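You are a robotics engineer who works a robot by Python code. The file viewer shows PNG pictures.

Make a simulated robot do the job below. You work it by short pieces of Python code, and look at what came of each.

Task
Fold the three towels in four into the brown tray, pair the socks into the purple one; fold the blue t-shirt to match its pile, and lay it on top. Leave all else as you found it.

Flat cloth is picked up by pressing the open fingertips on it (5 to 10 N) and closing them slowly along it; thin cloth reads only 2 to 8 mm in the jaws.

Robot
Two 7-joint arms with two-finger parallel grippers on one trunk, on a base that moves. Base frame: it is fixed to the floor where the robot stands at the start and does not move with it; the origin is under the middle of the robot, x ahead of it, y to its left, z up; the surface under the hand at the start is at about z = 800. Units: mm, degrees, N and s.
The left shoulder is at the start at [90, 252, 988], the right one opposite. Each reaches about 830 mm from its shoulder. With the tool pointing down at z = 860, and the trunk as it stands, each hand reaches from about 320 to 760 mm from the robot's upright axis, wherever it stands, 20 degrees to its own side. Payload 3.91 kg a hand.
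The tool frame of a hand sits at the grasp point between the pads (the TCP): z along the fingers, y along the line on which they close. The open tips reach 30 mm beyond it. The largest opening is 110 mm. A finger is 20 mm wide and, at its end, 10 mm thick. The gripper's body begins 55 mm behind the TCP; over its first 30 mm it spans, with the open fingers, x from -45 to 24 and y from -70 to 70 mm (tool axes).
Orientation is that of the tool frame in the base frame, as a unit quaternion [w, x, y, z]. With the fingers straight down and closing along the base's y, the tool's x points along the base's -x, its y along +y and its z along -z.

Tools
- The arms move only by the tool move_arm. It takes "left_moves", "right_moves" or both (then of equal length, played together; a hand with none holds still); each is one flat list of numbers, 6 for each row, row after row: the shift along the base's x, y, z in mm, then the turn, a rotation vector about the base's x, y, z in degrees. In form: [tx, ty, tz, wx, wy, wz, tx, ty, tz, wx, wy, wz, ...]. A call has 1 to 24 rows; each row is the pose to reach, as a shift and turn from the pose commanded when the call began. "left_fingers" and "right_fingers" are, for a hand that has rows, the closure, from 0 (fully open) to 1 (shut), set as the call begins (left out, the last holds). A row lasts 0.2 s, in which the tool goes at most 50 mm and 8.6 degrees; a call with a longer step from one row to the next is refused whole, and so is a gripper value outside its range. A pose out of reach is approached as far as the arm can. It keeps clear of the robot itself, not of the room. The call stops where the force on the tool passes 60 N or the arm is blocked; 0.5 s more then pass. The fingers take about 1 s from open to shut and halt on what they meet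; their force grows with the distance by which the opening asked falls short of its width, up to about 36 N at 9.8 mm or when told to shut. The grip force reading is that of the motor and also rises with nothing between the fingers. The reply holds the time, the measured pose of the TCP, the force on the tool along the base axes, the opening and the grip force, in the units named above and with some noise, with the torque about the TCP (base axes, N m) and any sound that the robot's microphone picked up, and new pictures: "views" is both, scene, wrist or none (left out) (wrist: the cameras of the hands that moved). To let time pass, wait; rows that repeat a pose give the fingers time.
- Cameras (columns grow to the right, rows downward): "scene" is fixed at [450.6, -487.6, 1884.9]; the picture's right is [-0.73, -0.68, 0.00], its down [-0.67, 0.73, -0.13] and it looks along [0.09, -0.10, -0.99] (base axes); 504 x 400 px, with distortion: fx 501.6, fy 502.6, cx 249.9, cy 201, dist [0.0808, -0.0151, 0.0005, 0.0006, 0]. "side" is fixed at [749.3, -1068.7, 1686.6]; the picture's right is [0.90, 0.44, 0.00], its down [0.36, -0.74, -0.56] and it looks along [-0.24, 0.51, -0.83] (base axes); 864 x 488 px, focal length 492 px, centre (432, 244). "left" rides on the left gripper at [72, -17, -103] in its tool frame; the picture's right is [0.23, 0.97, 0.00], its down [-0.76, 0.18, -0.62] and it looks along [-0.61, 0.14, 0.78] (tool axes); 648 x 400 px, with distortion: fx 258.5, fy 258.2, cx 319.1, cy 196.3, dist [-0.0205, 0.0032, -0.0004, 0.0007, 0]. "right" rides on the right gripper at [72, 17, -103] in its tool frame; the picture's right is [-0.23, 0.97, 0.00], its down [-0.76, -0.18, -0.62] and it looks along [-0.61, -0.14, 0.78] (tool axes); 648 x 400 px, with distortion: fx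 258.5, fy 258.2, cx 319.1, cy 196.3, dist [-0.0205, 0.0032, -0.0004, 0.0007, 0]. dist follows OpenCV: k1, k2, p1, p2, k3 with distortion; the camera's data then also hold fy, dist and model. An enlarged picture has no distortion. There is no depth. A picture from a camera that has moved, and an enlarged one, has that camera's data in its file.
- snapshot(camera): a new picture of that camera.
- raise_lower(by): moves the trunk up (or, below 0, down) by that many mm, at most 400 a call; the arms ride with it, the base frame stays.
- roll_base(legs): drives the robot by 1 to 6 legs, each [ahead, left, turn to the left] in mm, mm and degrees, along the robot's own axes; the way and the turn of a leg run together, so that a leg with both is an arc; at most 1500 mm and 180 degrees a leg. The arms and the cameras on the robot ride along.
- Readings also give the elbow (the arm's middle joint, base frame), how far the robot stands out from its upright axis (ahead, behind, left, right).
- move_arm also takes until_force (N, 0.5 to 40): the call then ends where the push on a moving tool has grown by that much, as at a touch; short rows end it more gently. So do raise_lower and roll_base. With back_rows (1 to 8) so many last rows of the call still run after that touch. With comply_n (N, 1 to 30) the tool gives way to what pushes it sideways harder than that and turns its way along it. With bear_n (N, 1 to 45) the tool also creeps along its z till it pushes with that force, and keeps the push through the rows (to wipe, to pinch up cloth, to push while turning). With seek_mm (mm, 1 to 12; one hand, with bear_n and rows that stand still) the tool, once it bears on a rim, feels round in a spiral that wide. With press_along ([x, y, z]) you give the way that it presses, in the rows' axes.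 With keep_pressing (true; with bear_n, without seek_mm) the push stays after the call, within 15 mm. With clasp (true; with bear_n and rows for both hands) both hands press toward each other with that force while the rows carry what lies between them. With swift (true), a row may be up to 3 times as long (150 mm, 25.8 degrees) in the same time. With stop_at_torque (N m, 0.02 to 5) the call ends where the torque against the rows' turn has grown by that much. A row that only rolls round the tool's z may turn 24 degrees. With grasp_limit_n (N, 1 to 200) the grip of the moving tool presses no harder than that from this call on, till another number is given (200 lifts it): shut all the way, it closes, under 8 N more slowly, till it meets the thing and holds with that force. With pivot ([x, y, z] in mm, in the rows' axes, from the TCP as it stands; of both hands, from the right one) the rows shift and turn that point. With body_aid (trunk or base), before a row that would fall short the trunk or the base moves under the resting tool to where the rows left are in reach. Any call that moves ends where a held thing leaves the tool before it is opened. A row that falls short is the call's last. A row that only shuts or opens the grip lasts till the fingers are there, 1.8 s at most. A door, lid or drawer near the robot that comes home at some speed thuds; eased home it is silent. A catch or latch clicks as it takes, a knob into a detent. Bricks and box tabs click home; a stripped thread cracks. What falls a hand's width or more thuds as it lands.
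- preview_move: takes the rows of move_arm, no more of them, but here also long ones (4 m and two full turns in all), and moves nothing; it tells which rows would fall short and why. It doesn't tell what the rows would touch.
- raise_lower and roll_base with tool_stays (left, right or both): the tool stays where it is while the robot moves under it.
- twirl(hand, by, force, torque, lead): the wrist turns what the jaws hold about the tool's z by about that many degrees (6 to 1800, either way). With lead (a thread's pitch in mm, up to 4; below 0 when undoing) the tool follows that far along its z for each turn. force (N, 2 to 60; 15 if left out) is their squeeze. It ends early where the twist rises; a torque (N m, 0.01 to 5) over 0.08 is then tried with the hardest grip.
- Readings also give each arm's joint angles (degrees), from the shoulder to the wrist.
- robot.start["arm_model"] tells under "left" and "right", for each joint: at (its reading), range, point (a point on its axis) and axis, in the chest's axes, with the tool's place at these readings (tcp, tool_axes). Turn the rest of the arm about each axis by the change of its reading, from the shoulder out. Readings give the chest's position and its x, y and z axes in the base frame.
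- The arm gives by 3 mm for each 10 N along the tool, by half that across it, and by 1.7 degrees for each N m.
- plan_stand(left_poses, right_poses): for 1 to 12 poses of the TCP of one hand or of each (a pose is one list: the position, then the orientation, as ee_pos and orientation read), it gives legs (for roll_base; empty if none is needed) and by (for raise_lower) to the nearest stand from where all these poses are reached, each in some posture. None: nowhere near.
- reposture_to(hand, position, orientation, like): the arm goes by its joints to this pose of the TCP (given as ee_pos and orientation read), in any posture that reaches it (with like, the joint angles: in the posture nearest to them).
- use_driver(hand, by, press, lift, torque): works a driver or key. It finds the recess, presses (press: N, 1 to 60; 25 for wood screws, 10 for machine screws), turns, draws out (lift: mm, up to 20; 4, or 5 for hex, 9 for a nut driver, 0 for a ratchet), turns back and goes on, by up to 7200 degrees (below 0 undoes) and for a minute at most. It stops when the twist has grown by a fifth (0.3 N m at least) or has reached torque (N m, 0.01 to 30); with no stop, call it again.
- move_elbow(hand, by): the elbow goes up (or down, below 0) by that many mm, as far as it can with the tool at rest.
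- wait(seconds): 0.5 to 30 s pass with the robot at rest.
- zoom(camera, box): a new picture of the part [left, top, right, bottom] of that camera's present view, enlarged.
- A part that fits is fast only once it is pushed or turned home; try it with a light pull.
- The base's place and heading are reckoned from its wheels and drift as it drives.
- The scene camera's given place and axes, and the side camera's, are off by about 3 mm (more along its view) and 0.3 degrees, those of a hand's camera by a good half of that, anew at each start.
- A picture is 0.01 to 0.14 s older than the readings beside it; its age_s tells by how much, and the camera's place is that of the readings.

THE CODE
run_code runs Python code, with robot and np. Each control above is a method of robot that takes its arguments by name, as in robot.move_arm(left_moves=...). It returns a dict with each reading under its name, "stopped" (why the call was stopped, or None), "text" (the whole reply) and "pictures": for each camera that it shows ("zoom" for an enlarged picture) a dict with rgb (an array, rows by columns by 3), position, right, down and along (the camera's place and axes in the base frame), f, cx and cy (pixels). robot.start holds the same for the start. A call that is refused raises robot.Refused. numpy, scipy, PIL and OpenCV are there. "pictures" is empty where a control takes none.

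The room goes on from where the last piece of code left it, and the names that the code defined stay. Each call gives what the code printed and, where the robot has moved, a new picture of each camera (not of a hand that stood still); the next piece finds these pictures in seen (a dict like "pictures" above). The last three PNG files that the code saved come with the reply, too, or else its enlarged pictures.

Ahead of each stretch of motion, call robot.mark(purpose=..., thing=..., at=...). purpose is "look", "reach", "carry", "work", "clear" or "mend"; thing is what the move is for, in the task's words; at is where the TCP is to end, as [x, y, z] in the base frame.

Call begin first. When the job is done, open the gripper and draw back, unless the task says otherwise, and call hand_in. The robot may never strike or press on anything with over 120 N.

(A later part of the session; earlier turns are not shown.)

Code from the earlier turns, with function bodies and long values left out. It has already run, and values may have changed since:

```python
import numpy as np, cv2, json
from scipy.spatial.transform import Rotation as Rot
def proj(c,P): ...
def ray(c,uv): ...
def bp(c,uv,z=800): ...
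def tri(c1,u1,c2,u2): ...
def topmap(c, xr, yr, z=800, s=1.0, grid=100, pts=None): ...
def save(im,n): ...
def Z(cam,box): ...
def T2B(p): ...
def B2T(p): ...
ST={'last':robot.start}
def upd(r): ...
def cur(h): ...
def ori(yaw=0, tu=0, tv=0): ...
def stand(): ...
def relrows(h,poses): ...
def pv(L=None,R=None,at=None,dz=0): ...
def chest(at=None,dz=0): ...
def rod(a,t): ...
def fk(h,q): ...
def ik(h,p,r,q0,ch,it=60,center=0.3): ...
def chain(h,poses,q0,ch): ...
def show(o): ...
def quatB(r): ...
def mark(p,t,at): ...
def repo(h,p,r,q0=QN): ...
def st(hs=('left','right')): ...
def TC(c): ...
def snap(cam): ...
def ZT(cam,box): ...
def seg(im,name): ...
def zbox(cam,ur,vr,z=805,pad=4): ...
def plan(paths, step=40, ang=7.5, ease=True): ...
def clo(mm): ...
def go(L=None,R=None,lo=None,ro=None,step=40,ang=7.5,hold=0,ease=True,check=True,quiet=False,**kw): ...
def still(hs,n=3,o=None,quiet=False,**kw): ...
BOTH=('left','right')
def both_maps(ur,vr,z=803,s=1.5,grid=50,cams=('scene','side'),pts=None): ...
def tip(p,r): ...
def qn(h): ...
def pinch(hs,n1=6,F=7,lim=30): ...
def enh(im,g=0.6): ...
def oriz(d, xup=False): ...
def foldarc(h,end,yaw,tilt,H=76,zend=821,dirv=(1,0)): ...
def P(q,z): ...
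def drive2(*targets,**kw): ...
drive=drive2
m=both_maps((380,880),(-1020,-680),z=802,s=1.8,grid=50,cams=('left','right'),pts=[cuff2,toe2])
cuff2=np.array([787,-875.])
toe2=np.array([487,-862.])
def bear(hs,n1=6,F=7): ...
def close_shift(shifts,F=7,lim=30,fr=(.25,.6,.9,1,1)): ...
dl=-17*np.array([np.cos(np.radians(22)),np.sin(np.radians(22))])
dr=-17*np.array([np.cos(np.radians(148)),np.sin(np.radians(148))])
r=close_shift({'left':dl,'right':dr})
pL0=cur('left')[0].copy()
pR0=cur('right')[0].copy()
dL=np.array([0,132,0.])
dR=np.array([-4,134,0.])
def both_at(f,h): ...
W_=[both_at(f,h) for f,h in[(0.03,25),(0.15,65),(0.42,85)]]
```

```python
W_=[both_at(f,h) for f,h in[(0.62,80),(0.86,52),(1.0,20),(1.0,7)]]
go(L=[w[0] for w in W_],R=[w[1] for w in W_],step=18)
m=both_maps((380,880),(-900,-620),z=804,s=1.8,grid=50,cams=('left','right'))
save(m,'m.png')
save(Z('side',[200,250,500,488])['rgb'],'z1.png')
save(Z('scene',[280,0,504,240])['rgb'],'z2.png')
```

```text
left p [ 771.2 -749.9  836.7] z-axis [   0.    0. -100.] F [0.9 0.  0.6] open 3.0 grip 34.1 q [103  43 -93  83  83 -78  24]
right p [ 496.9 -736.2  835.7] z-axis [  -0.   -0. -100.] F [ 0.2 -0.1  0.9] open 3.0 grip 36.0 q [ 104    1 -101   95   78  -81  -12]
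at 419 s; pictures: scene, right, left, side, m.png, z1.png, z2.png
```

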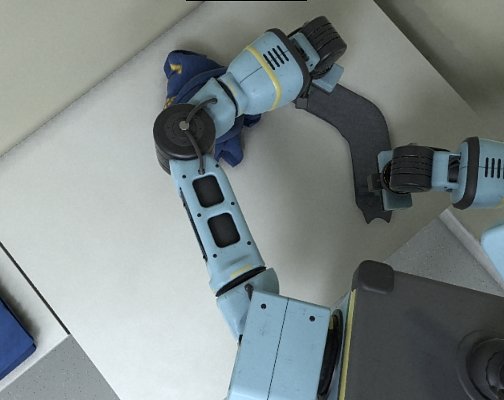

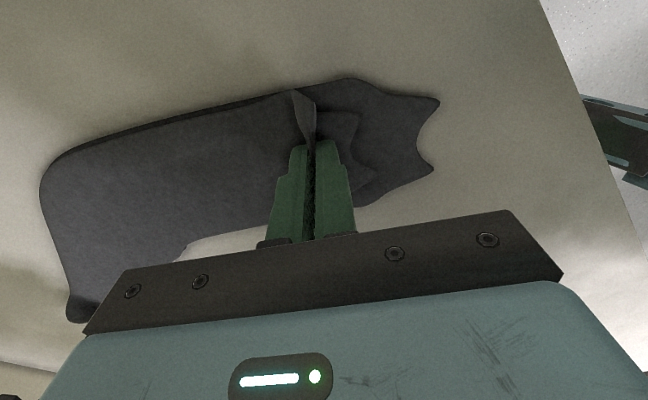

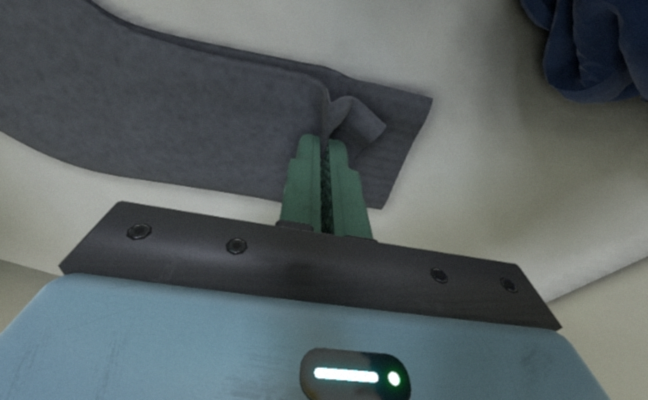

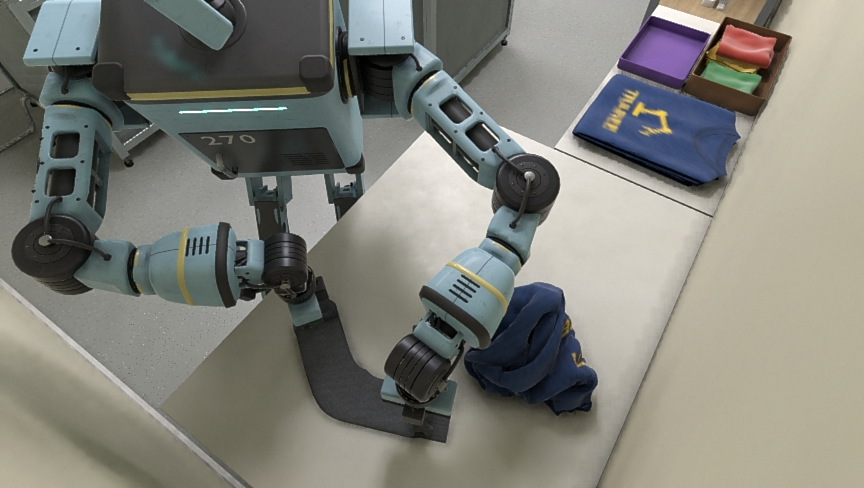

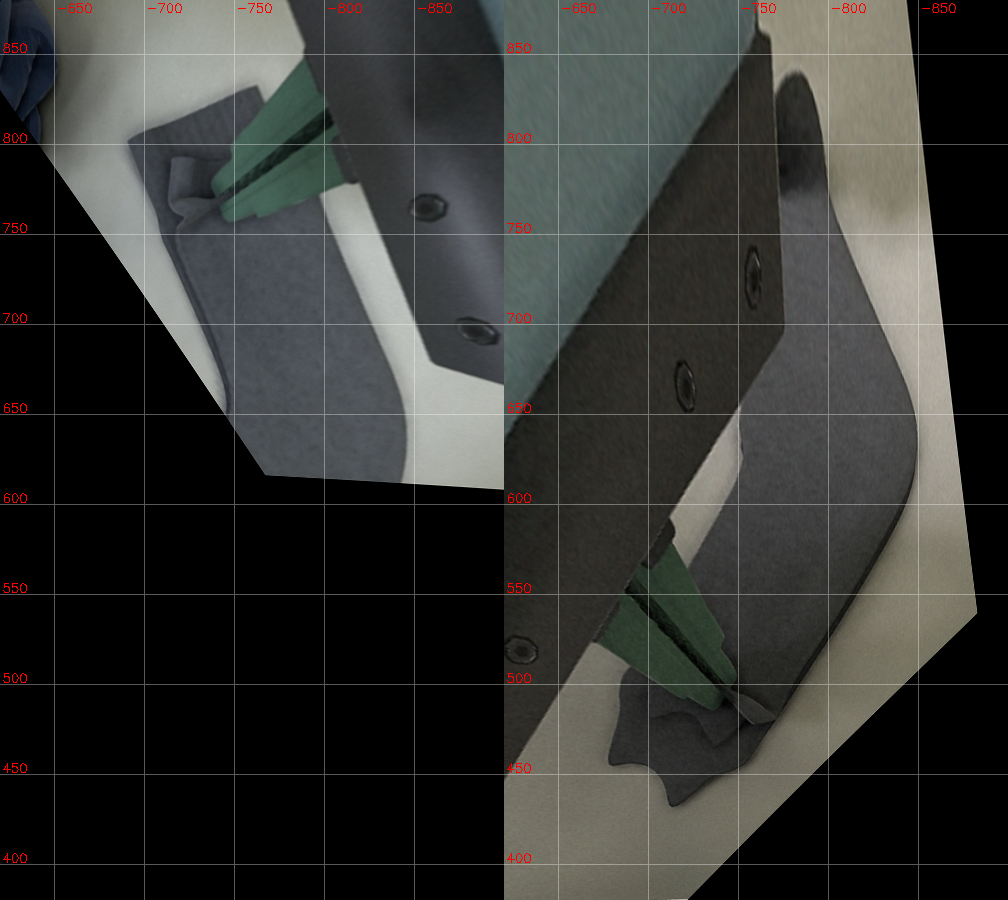

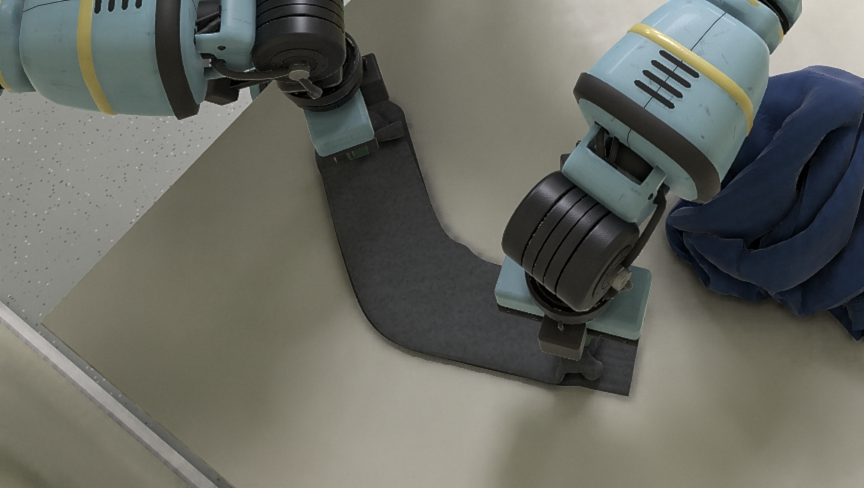

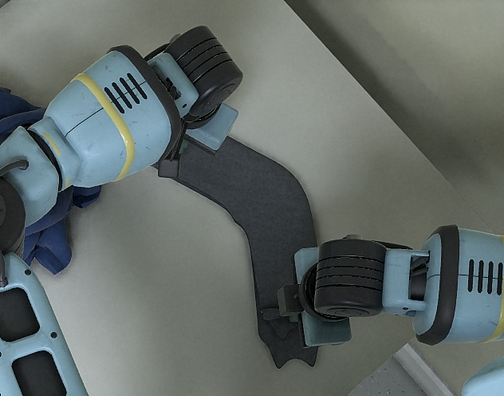

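```python
pl=cur('left')[0]; pr=cur('right')[0]
al=np.array([np.cos(np.radians(22)),np.sin(np.radians(22)),0]); ar=np.array([np.cos(np.radians(148)),np.sin(np.radians(148)),0])
mark('clear','the socks',pl+45*al+[0,0,60])
def rows(h,P): return relrows(h,P)
Lp=[(pl+al*d+[0,0,z],ori(-68)) for d,z in[(0,-1),(3,-1.5),(16,-1.5),(34,-1.5),(52,-1),(66,8),(66,35)]]
Rp=[(pr+ar*d+[0,0,z],ori(58)) for d,z in[(0,0),(3,-1),(16,-1),(34,-1),(52,0),(66,9),(72,36)]]
r=upd(robot.move_arm(left_moves=rows('left',Lp),right_moves=rows('right',Rp),left_fingers=clo(50),right_fingers=clo(50))); print(r['stopped'])
mid=np.array([628,-791.])
mark('reach','the pair of socks',P(mid,833))
go(L=[([770,-750,915],ori(-75)),(P(mid+[4,2],890),ori(-95))],R=[([420,-740,925],ori(45)),([380,-860,985],ori(10))])
m=both_maps((380,880),(-900,-620),z=805,s=1.8,grid=50,cams=('left','scene','side'),pts=[mid])
save(m,'m.png')
```

```text
None
left p [ 631.4 -790.   889.6] z-axis [   0.    0. -100.] F [ 1.1 -0.6  0.2] open 50.2 grip 0.0 q [108  34 -93  99  83 -84  21]
right p [ 380.3 -860.   984.7] z-axis [  -0.   -0. -100.] F [-0.1 -0.   0.2] open 49.8 grip 0.1 q [117  31 -88 119  93 -92  26]
at 423 s; pictures: scene, right, left, side, m.png
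```

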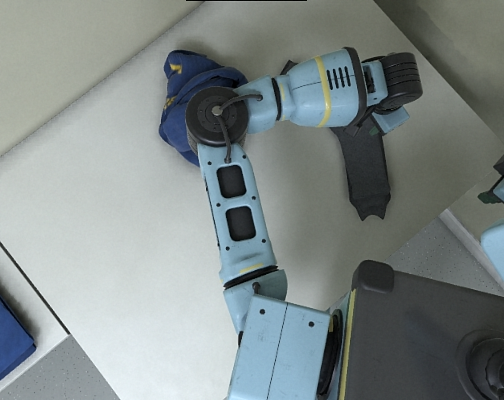

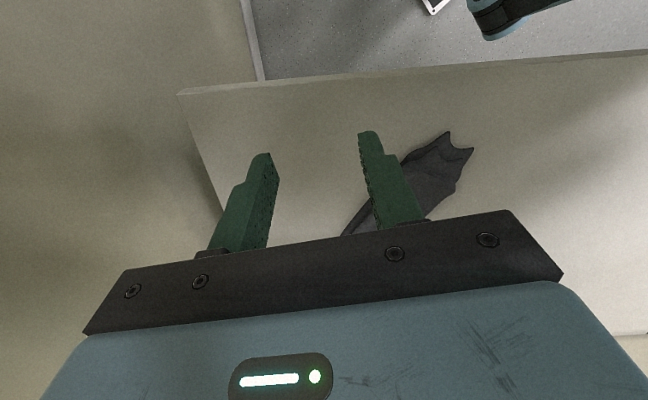

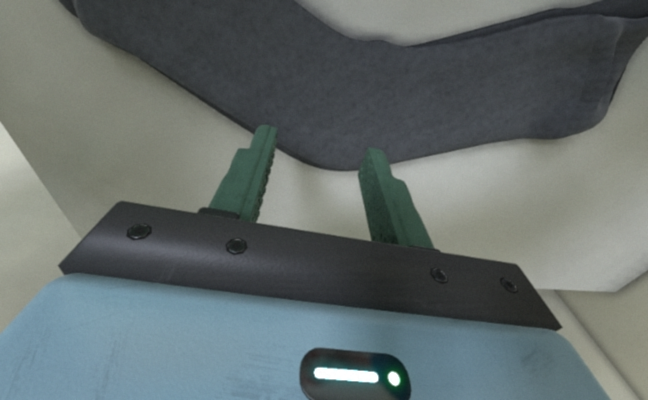

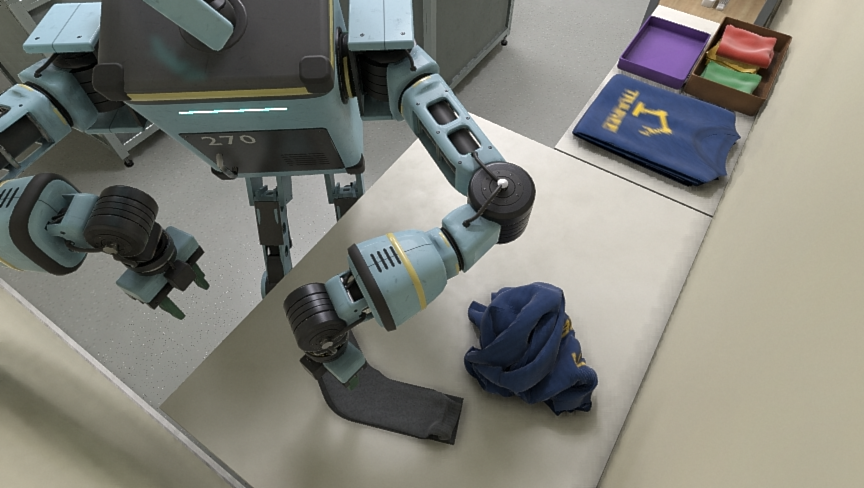

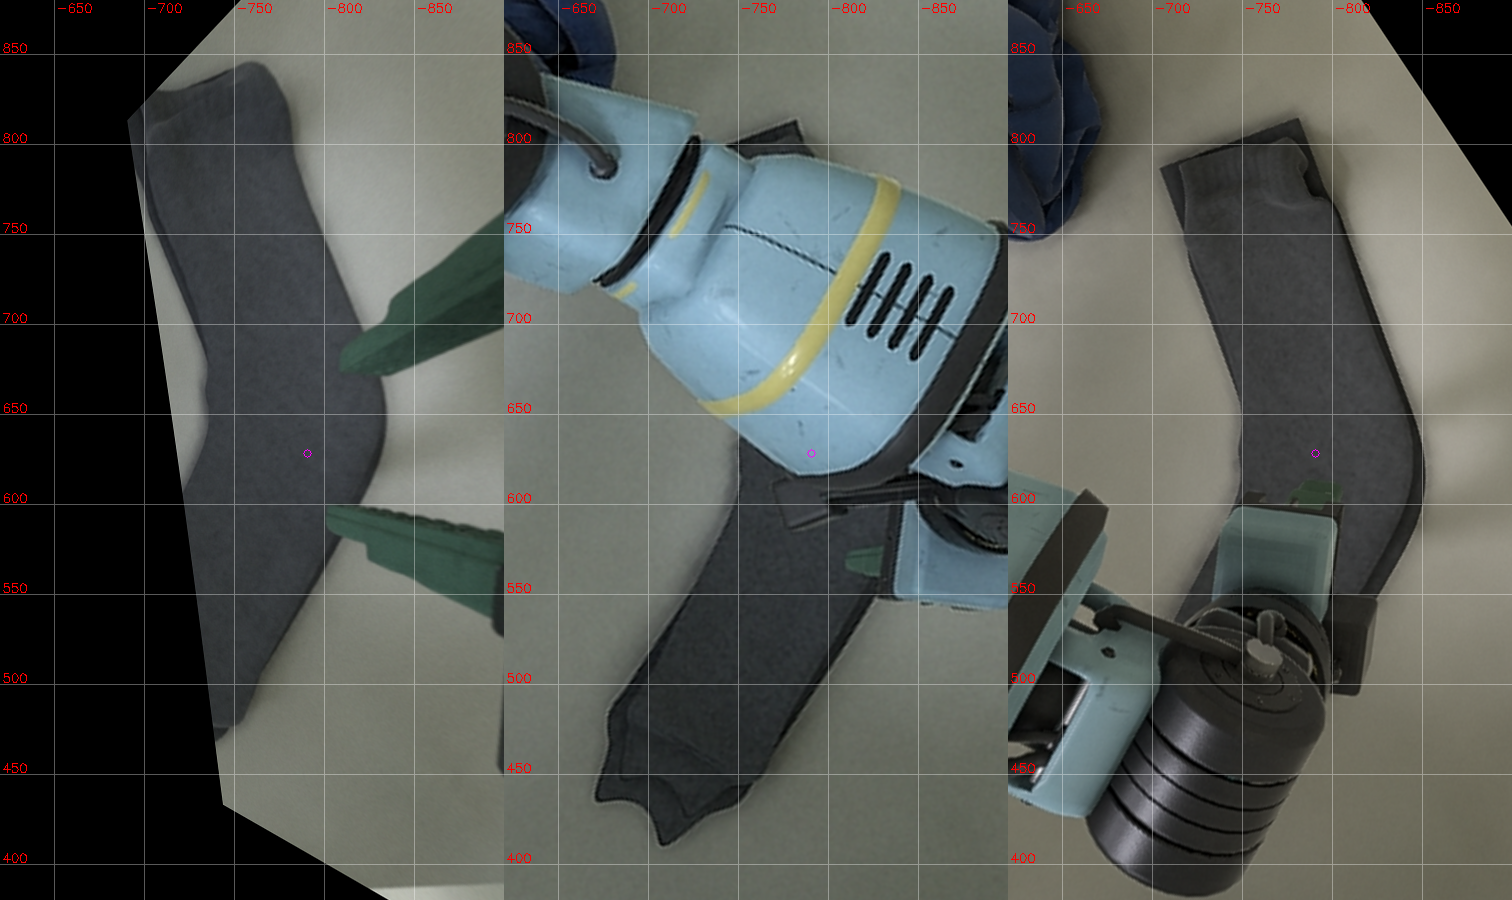

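```python
mid=np.array([641,-782.])
go(L=[(P(mid,838),ori(-95))],step=25)
r=pinch(('left',))
```

```text
left p [ 640.6 -781.4  838.6] z-axis [  -1.   -0. -100.] F [ 1.1 -0.5  0.4] open 50.2 grip 0.0 q [103  35 -94  97  79 -80  19]
left p [ 641.2 -781.5  832.2] z-axis [  -0.   -0. -100.] F [0.8 0.4 7.2] open 50.2 grip 0.1 q [102  35 -95  96  78 -79  19]
dt 2.4
left p [ 641.2 -782.   832.3] z-axis [  -1.   -1. -100.] F [ 1.2 -1.2  6.5] open 6.1 grip 32.3 q [102  35 -94  96  78 -79  19]
at 428 s; pictures: scene, left, side
```

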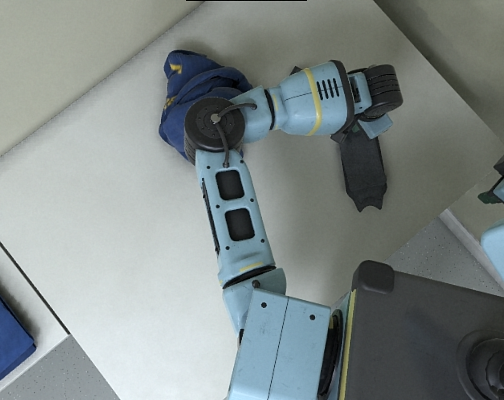

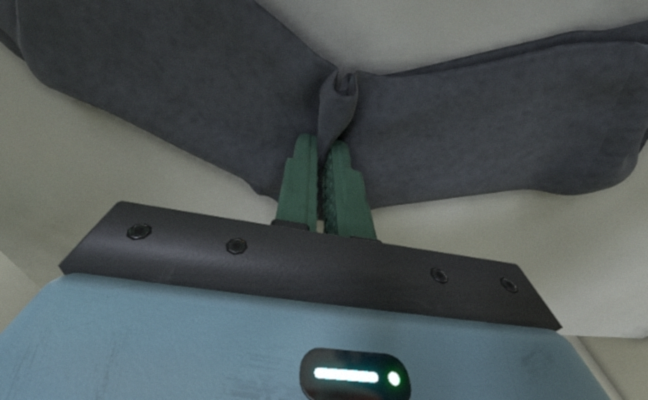

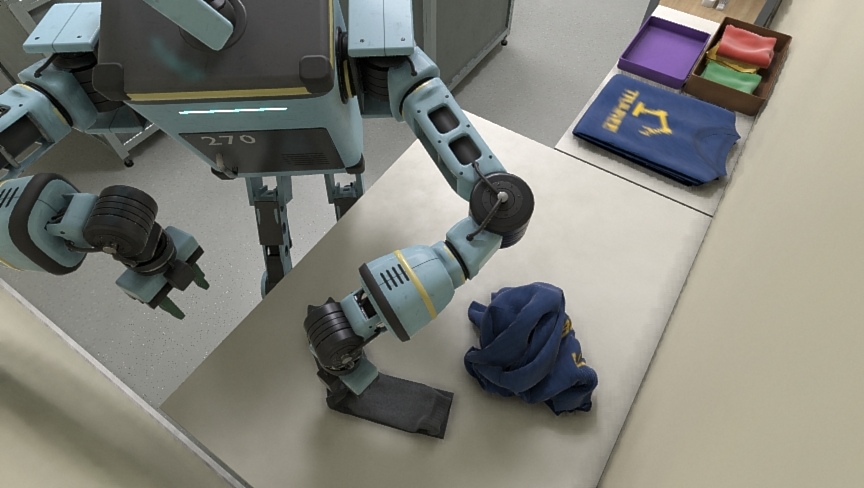

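```python
mark('carry','the pair of socks',[748,560,850])
def lean(yaw,a):  # lean the fingers away from the camera side by a degrees (about the closing axis)
    return ori(yaw)*Rot.from_rotvec([0,np.radians(-a),0])
print(np.round(lean(-95,25).as_matrix()[:,2]*100))
go(L=[([641,-778,900],lean(-95,3)),([630,-755,1000],lean(-95,14)),([590,-715,1105],lean(-90,24))],step=28)
save(Z('side',[230,230,530,450])['rgb'],'z1.png')
```

```text
[ -4. -42. -91.]
left p [ 590.1 -714.8 1102.1] z-axis [ -0. -40. -92.] F [ 0.7 -0.3 -0.1] open 6.1 grip 32.5 q [124  52 -75 129  93 -85  40]
at 431 s; pictures: scene, left, side, z1.png
```

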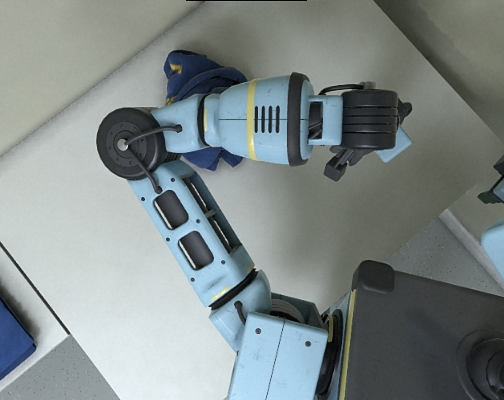

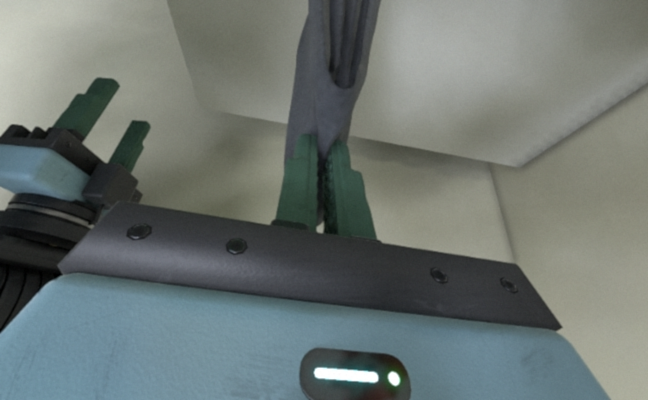

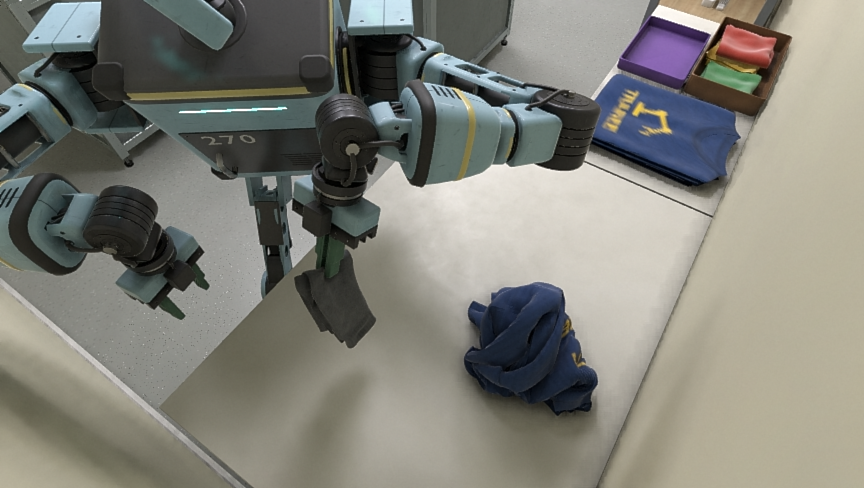

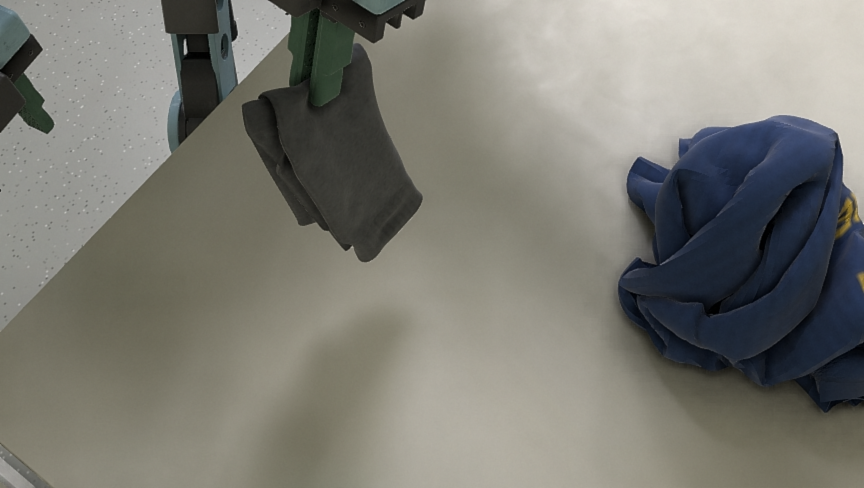

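```python
def vmap(c,o,e1,ar,zr,s=2.0,grid=50):
    # picture of the vertical plane through o along e1 (right), z up
    a=np.arange(ar[0],ar[1],1/s); zs=np.arange(zr[1],zr[0],-1/s)
    Zs,Aa=np.meshgrid(zs,a,indexing='ij'); e1=np.array([e1[0],e1[1],0.]); o=np.array([o[0],o[1],0.])
    Pts=o+Aa[...,None]*e1+Zs[...,None]*np.array([0,0,1.])
    uv=proj(c,Pts).astype(np.float32); im=cv2.remap(np.ascontiguousarray(c['rgb']),uv[...,0],uv[...,1],cv2.INTER_CUBIC); ov=im.copy()
    for z in range(int(np.ceil(zr[0]/grid)*grid),int(zr[1])+1,grid):
        r_=int((zr[1]-z)*s); cv2.line(ov,(0,r_),(im.shape[1],r_),(255,255,255),1)
    for x in range(int(np.ceil(ar[0]/grid)*grid),int(ar[1])+1,grid):
        q=int((x-ar[0])*s); cv2.line(ov,(q,0),(q,im.shape[0]),(255,255,255),1)
    im=cv2.addWeighted(ov,.35,im,.65,0)
    for z in range(int(np.ceil(zr[0]/grid)*grid),int(zr[1])+1,grid): cv2.putText(im,str(z),(2,int((zr[1]-z)*s)-2),0,.42,(255,0,0),1)
    for x in range(int(np.ceil(ar[0]/grid)*grid),int(ar[1])+1,grid): cv2.putText(im,str(x),(int((x-ar[0])*s)+2,12),0,.42,(255,0,0),1)
    return im
c=ZT('side',[260,220,420,380]); cr=snap('right')
save(np.hstack([vmap(c,(563,-738),(0,1),(-120,120),(830,1130)),vmap(cr,(590,-727),(0,1),(-120,120),(830,1130))]),'v.png')
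save(cr['rgb'],'r.png')
qL=ST['last']['left_joint angles']
for at in[(300,400,0),(280,380,0),(260,420,-10)]:
    ch=chest(at); print(at)
    show(chain('left',[([748,400,1060],lean(0,24)),([748,500,980],lean(0,24)),([748,590,850],ori(0,0,-25)*Rot.from_rotvec([0,np.radians(-10),0]))],qL,ch))
```

```text
(300, 400, 0)
    [135  15 -96 112  84 -85  98] err 0 margin 30 [ 670.  707. 1263.]
    [ 125   33 -100  126   70  -83   96] err 0 margin 18 [ 653.  805. 1198.]
    [ 94  59 -89 118  75 -54  62] err 0 margin 26 [ 545.  919. 1081.]
(280, 380, 0)
    [134  19 -96 111  83 -85  93] err 0 margin 30 [ 648.  707. 1256.]
    [124  36 -99 124  69 -82  90] err 0 margin 20 [ 624.  803. 1189.]
    [ 94  60 -88 114  80 -54  55] err 0 margin 30 [ 522.  902. 1083.]
(260, 420, -10)
    [135  24 -98 112  83 -87  98] err 0 margin 28 [ 675.  708. 1258.]
    [ 125   42 -100  126   69  -85   96] err 0 margin 18 [ 659.  806. 1191.]
    [ 92  68 -88 119  75 -51  65] err 0 margin 25 [ 556.  923. 1094.]
at 433 s; pictures: v.png, r.png
```

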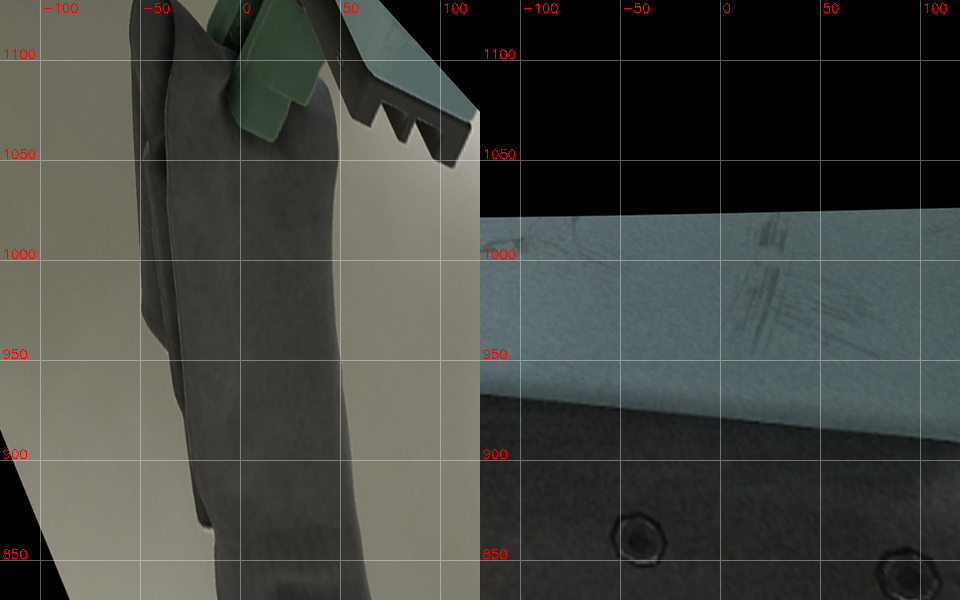

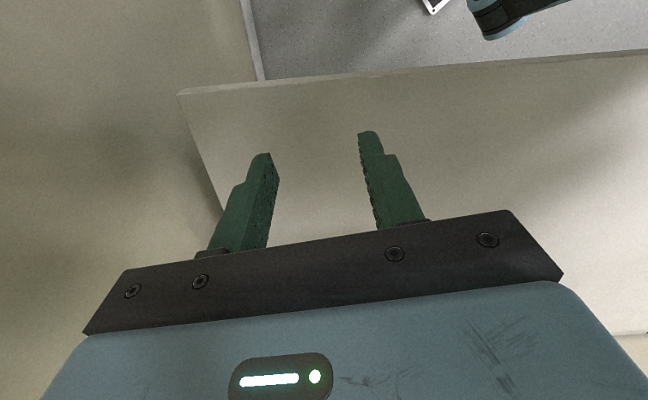

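```python
r=drive((155,-100,-25),(295,350,0))
st()
m=both_maps((620,900),(280,680),z=835,s=1.6,grid=50,cams=('left','side'))
save(m,'m.png')
```

```text
drive [[-278.  280.   26.]
 [  40.  473.   25.]] None -> stand [296.7 365.9  -0.1]
left p [ 716.1  529.2 1101.3] z-axis [ 31. -25. -92.] F [0.9 0.6 0.1] open 6.1 grip 31.7 q [124  52 -75 129  93 -85  40]
right p [697.9 274.7 984.6] z-axis [  -0.   -0. -100.] F [-0.2  0.4  0.4] open 49.8 grip 0.0 q [117  31 -88 119  93 -92  26]
at 440 s; pictures: scene, right, left, side, m.png
```

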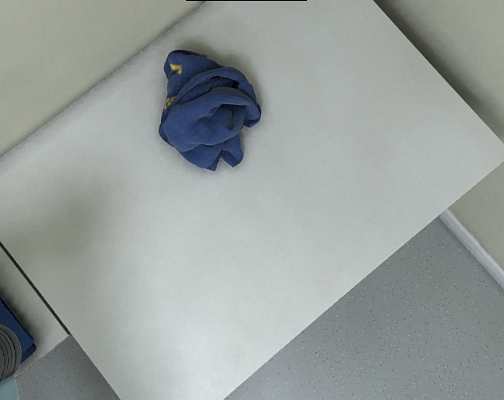

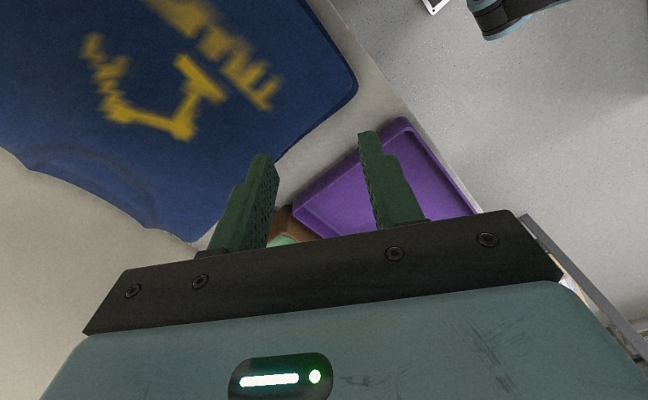

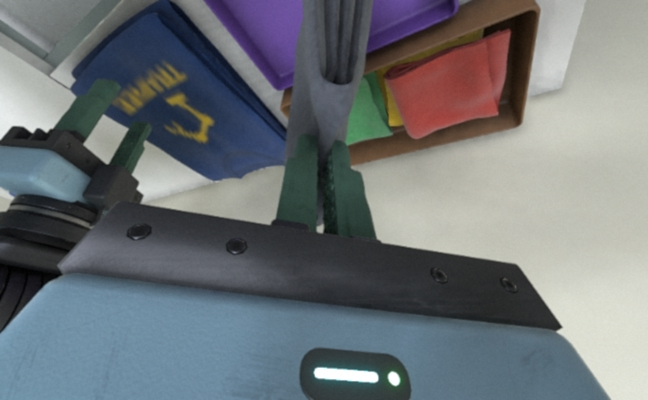

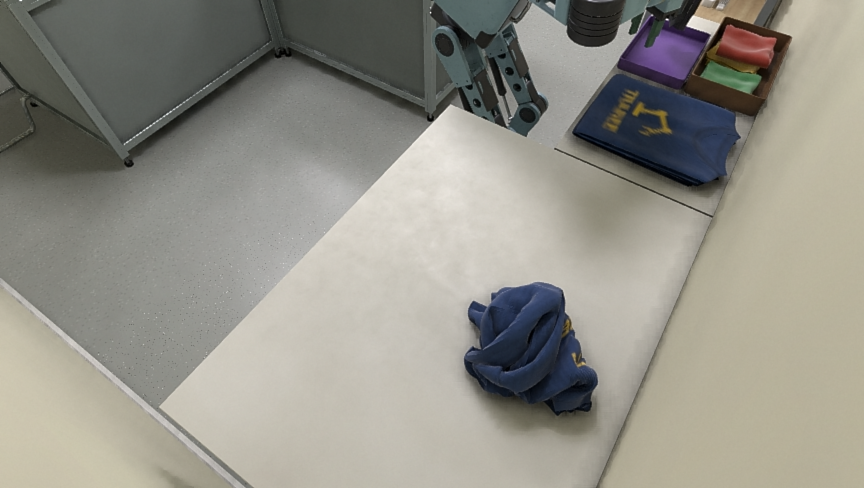

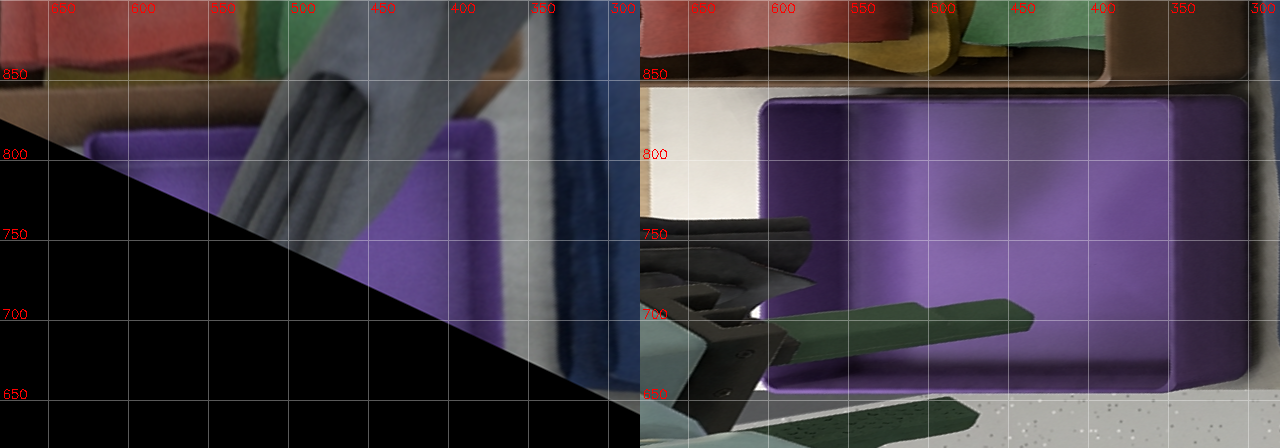

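```python
m=both_maps((600,880),(300,680),z=838,s=1.8,grid=50,cams=('left','right'))
save(m,'m.png')
cl=snap('left'); cr=snap('right')
print(tri(cl,np.array([277,90.]),cr,np.array([291,209.])))
print(bp(cr,np.array([403,116.]),838),bp(cr,np.array([291,209.]),838),bp(cl,np.array([277,90.]),838),bp(cl,np.array([458,13.]),838))
```

```text
(array([829.4, 366.4, 825.3]), np.float64(0.03078728053473878))
[650.6 347.  838. ] [820.6 359.4 838. ] [821.7 374.5 838. ] [815.3 627.2 838. ]
at 442 s; pictures: m.png
```

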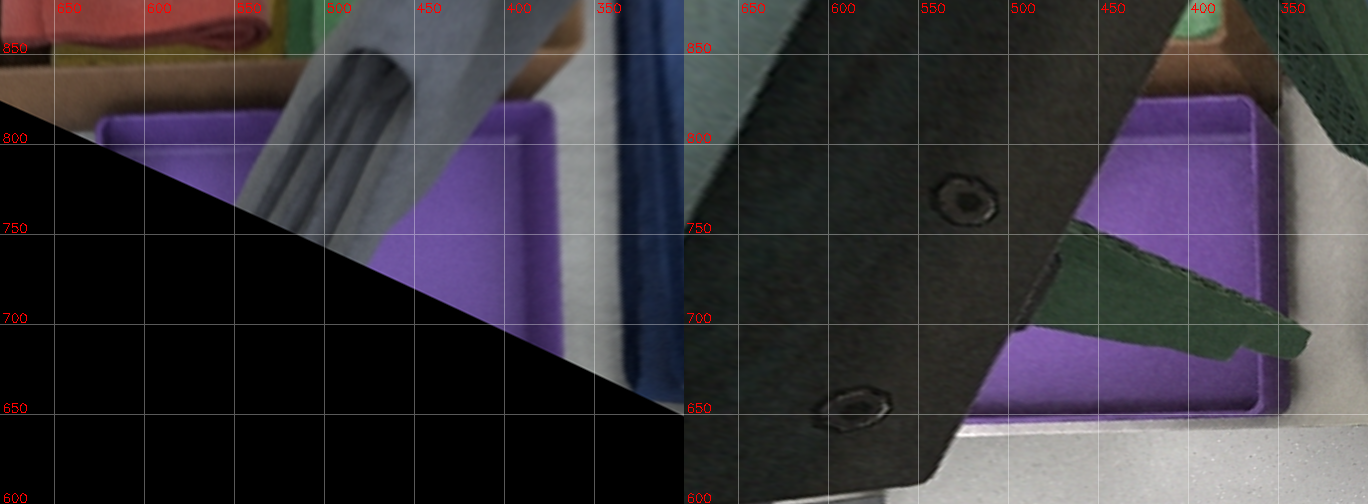

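```python
T=np.array([755,411.]); d=np.array([np.cos(np.radians(-77)),np.sin(np.radians(-77))])
def sp(s,h,yaw,a,tv):
    q=T-(212-s)*d; return tip([q[0],q[1],804+h],Rot.from_rotvec([np.radians(tv),0,0])*lean(yaw,a))
Lp=[sp(-12,250,-8,24,0),sp(-22,208,8,24,0),sp(10,198,10,24,0),sp(75,172,10,24,3),sp(142,112,8,22,8),sp(192,50,-2,12,14),sp(212,11,-10,3,18)]
qL=ST['last']['left_joint angles']; show(chain('left',Lp,qL,chest()))
pr,orr=cur('right')
Rp=[([690,215,990],ori(55)),([680,160,990],ori(50))]+[([680,160,990],ori(50))]*5
mark('carry','the pair of socks',Lp[-1][0])
r=go(L=Lp,R=Rp,step=24)
```

```text
[127  69 -80 139  88 -90  62] err 0 margin 5 [ 498.  919. 1189.]
    [127  67 -88 142  79 -91  82] err 0 margin 2 [ 507.  915. 1185.]
    [129  60 -94 141  77 -90  91] err 0 margin 3 [ 544.  891. 1199.]
    [ 131   43 -102  135   74  -89  102] err 0 margin 9 [ 611.  823. 1221.]
    [ 127   25 -108  124   71  -87  107] err 0 margin 20 [ 664.  735. 1205.]
    [ 118   14 -109  106   76  -86   91] err 0 margin 29 [ 685.  672. 1162.]
    [ 113    7 -110   91   83  -87   75] err 0 margin 28 [ 688.  630. 1130.]
left p [752.2 402.8 843.8] z-axis [  5.  29. -96.] F [0.8 0.9 1. ] open 6.1 grip 31.9 q [104   9 -99  91  74 -96  74]
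right p [680.3 159.7 990. ] z-axis [   0.    0. -100.] F [ 0.  -0.1  0.2] open 49.8 grip 0.0 q [117  53 -87 129  94 -93  26]
at 447 s; pictures: scene, right, left, side
```

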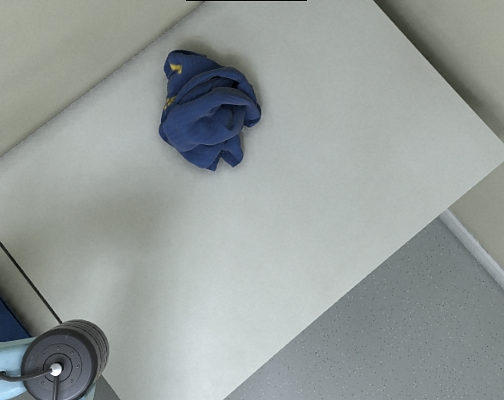

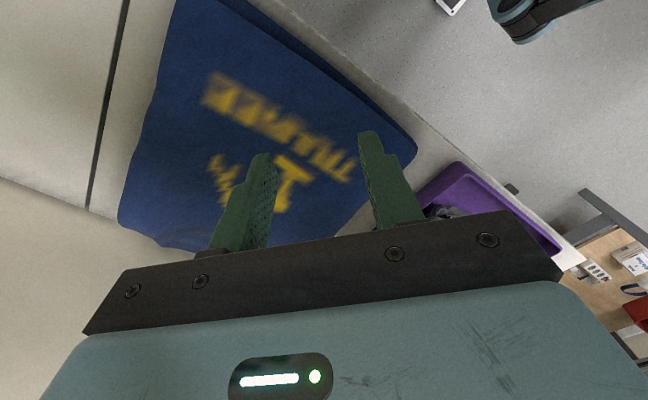

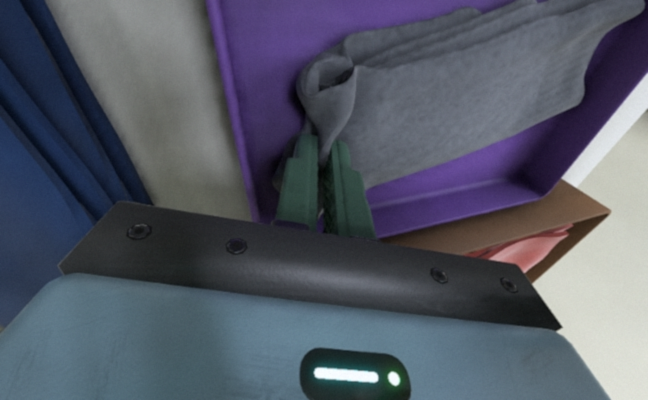

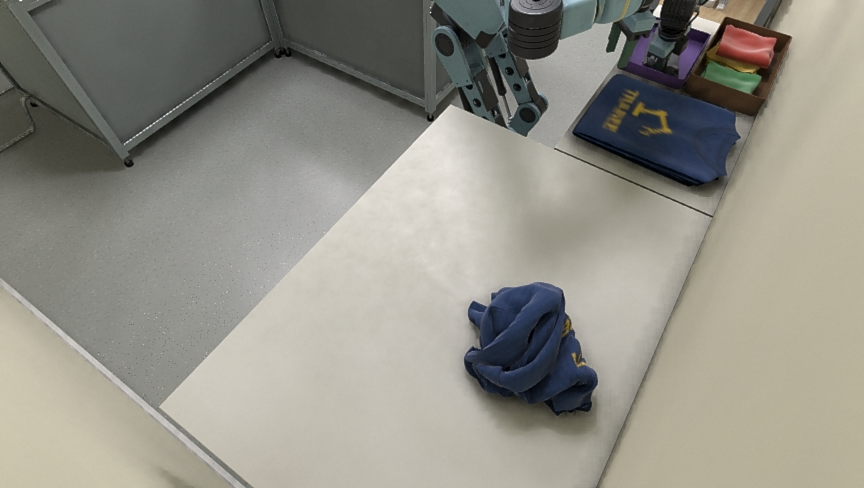

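```python
m=both_maps((620,860),(330,660),z=808,s=2.4,grid=50,cams=('left',))
save(m,'m.png')
save(Z('side',[600,0,730,100])['rgb'],'z1.png')
```

```text
at 447 s; pictures: m.png, z1.png
```

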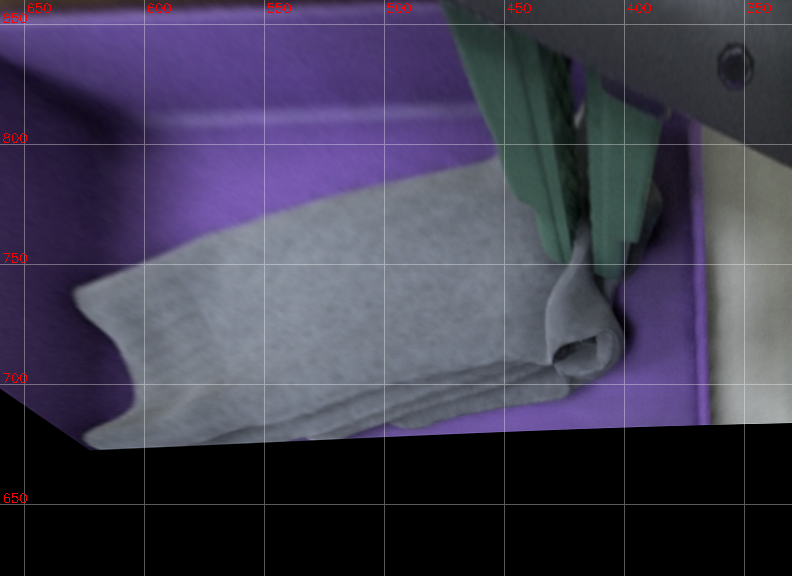

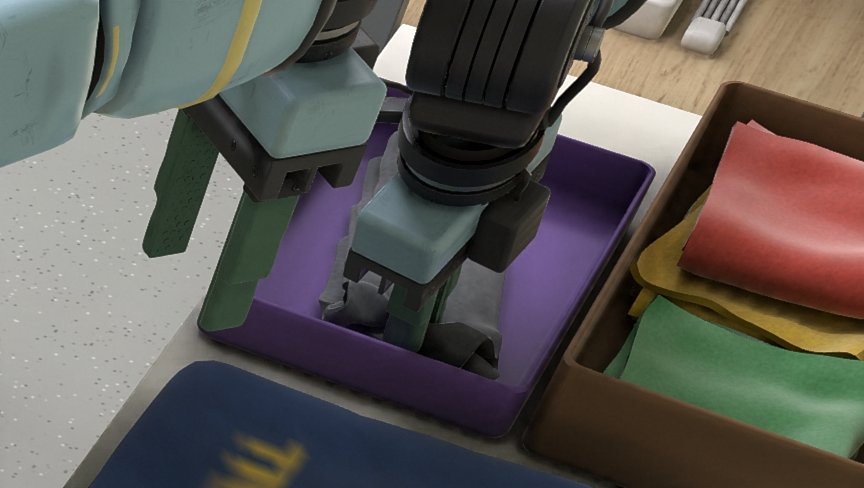

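```python
p,o=cur('left')
mark('clear','the pair of socks',[700,480,990])
Lp=[(p+[0,dv_,dz_],o) for dv_,dz_ in[(1,-1),(2,-1),(1,6),(-2,22),(-6,48)]]
r=upd(robot.move_arm(left_moves=relrows('left',Lp),left_fingers=clo(24))); print(r['stopped'])
go(L=[([745,440,960],ori(-20,0,5)),([735,480,1000],ori(-30))],lo=60)
save(Z('side',[600,0,730,100])['rgb'],'z1.png')
save(both_maps((620,860),(330,660),z=808,s=2.4,grid=50,cams=('left','side')),'m.png')
```

```text
None
left p [ 734.7  479.5 1000.2] z-axis [   1.   -0. -100.] F [ 1.1  0.6 -0.1] open 60.0 grip 0.2 q [113  33 -81 113  91 -98  50]
at 450 s; pictures: scene, left, side, z1.png, m.png
```

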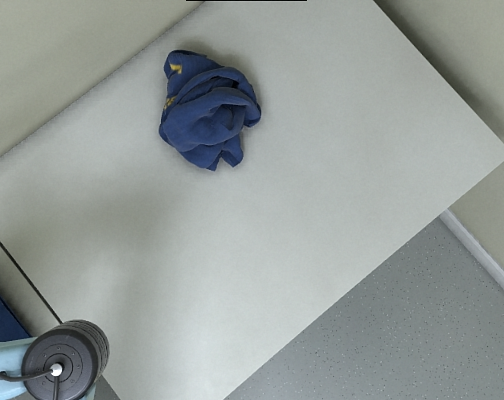

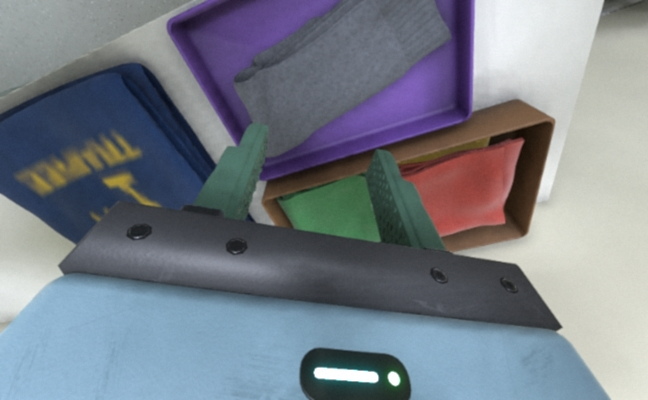

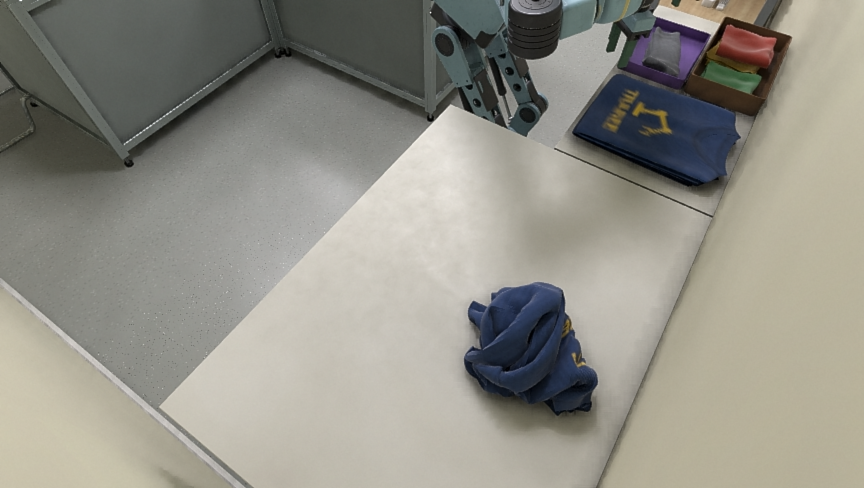

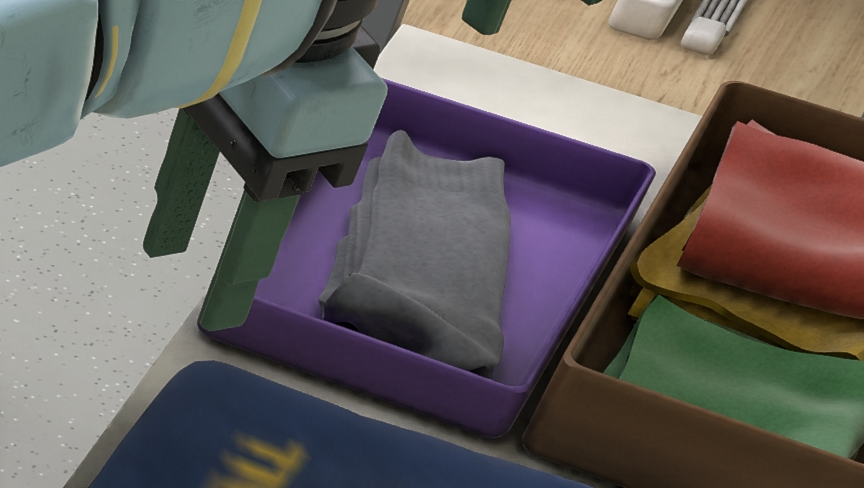

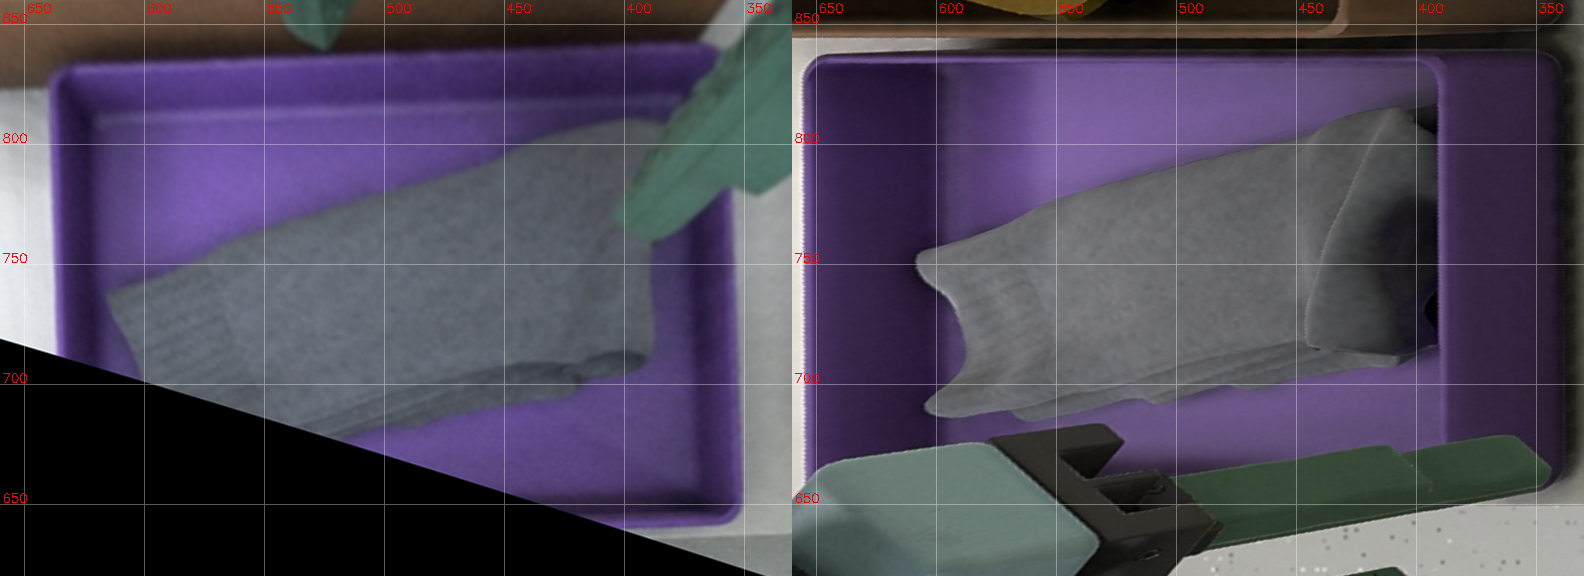

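```python
save(Z('side',[565,65,755,195])['rgb'],'p1.png')
save(Z('left',[0,40,240,260])['rgb'],'p2.png')
save(both_maps((630,1060),(-40,340),z=832,s=2,grid=50,cams=('right','side')),'m.png')
```

```text
at 450 s; pictures: p1.png, p2.png, m.png
```

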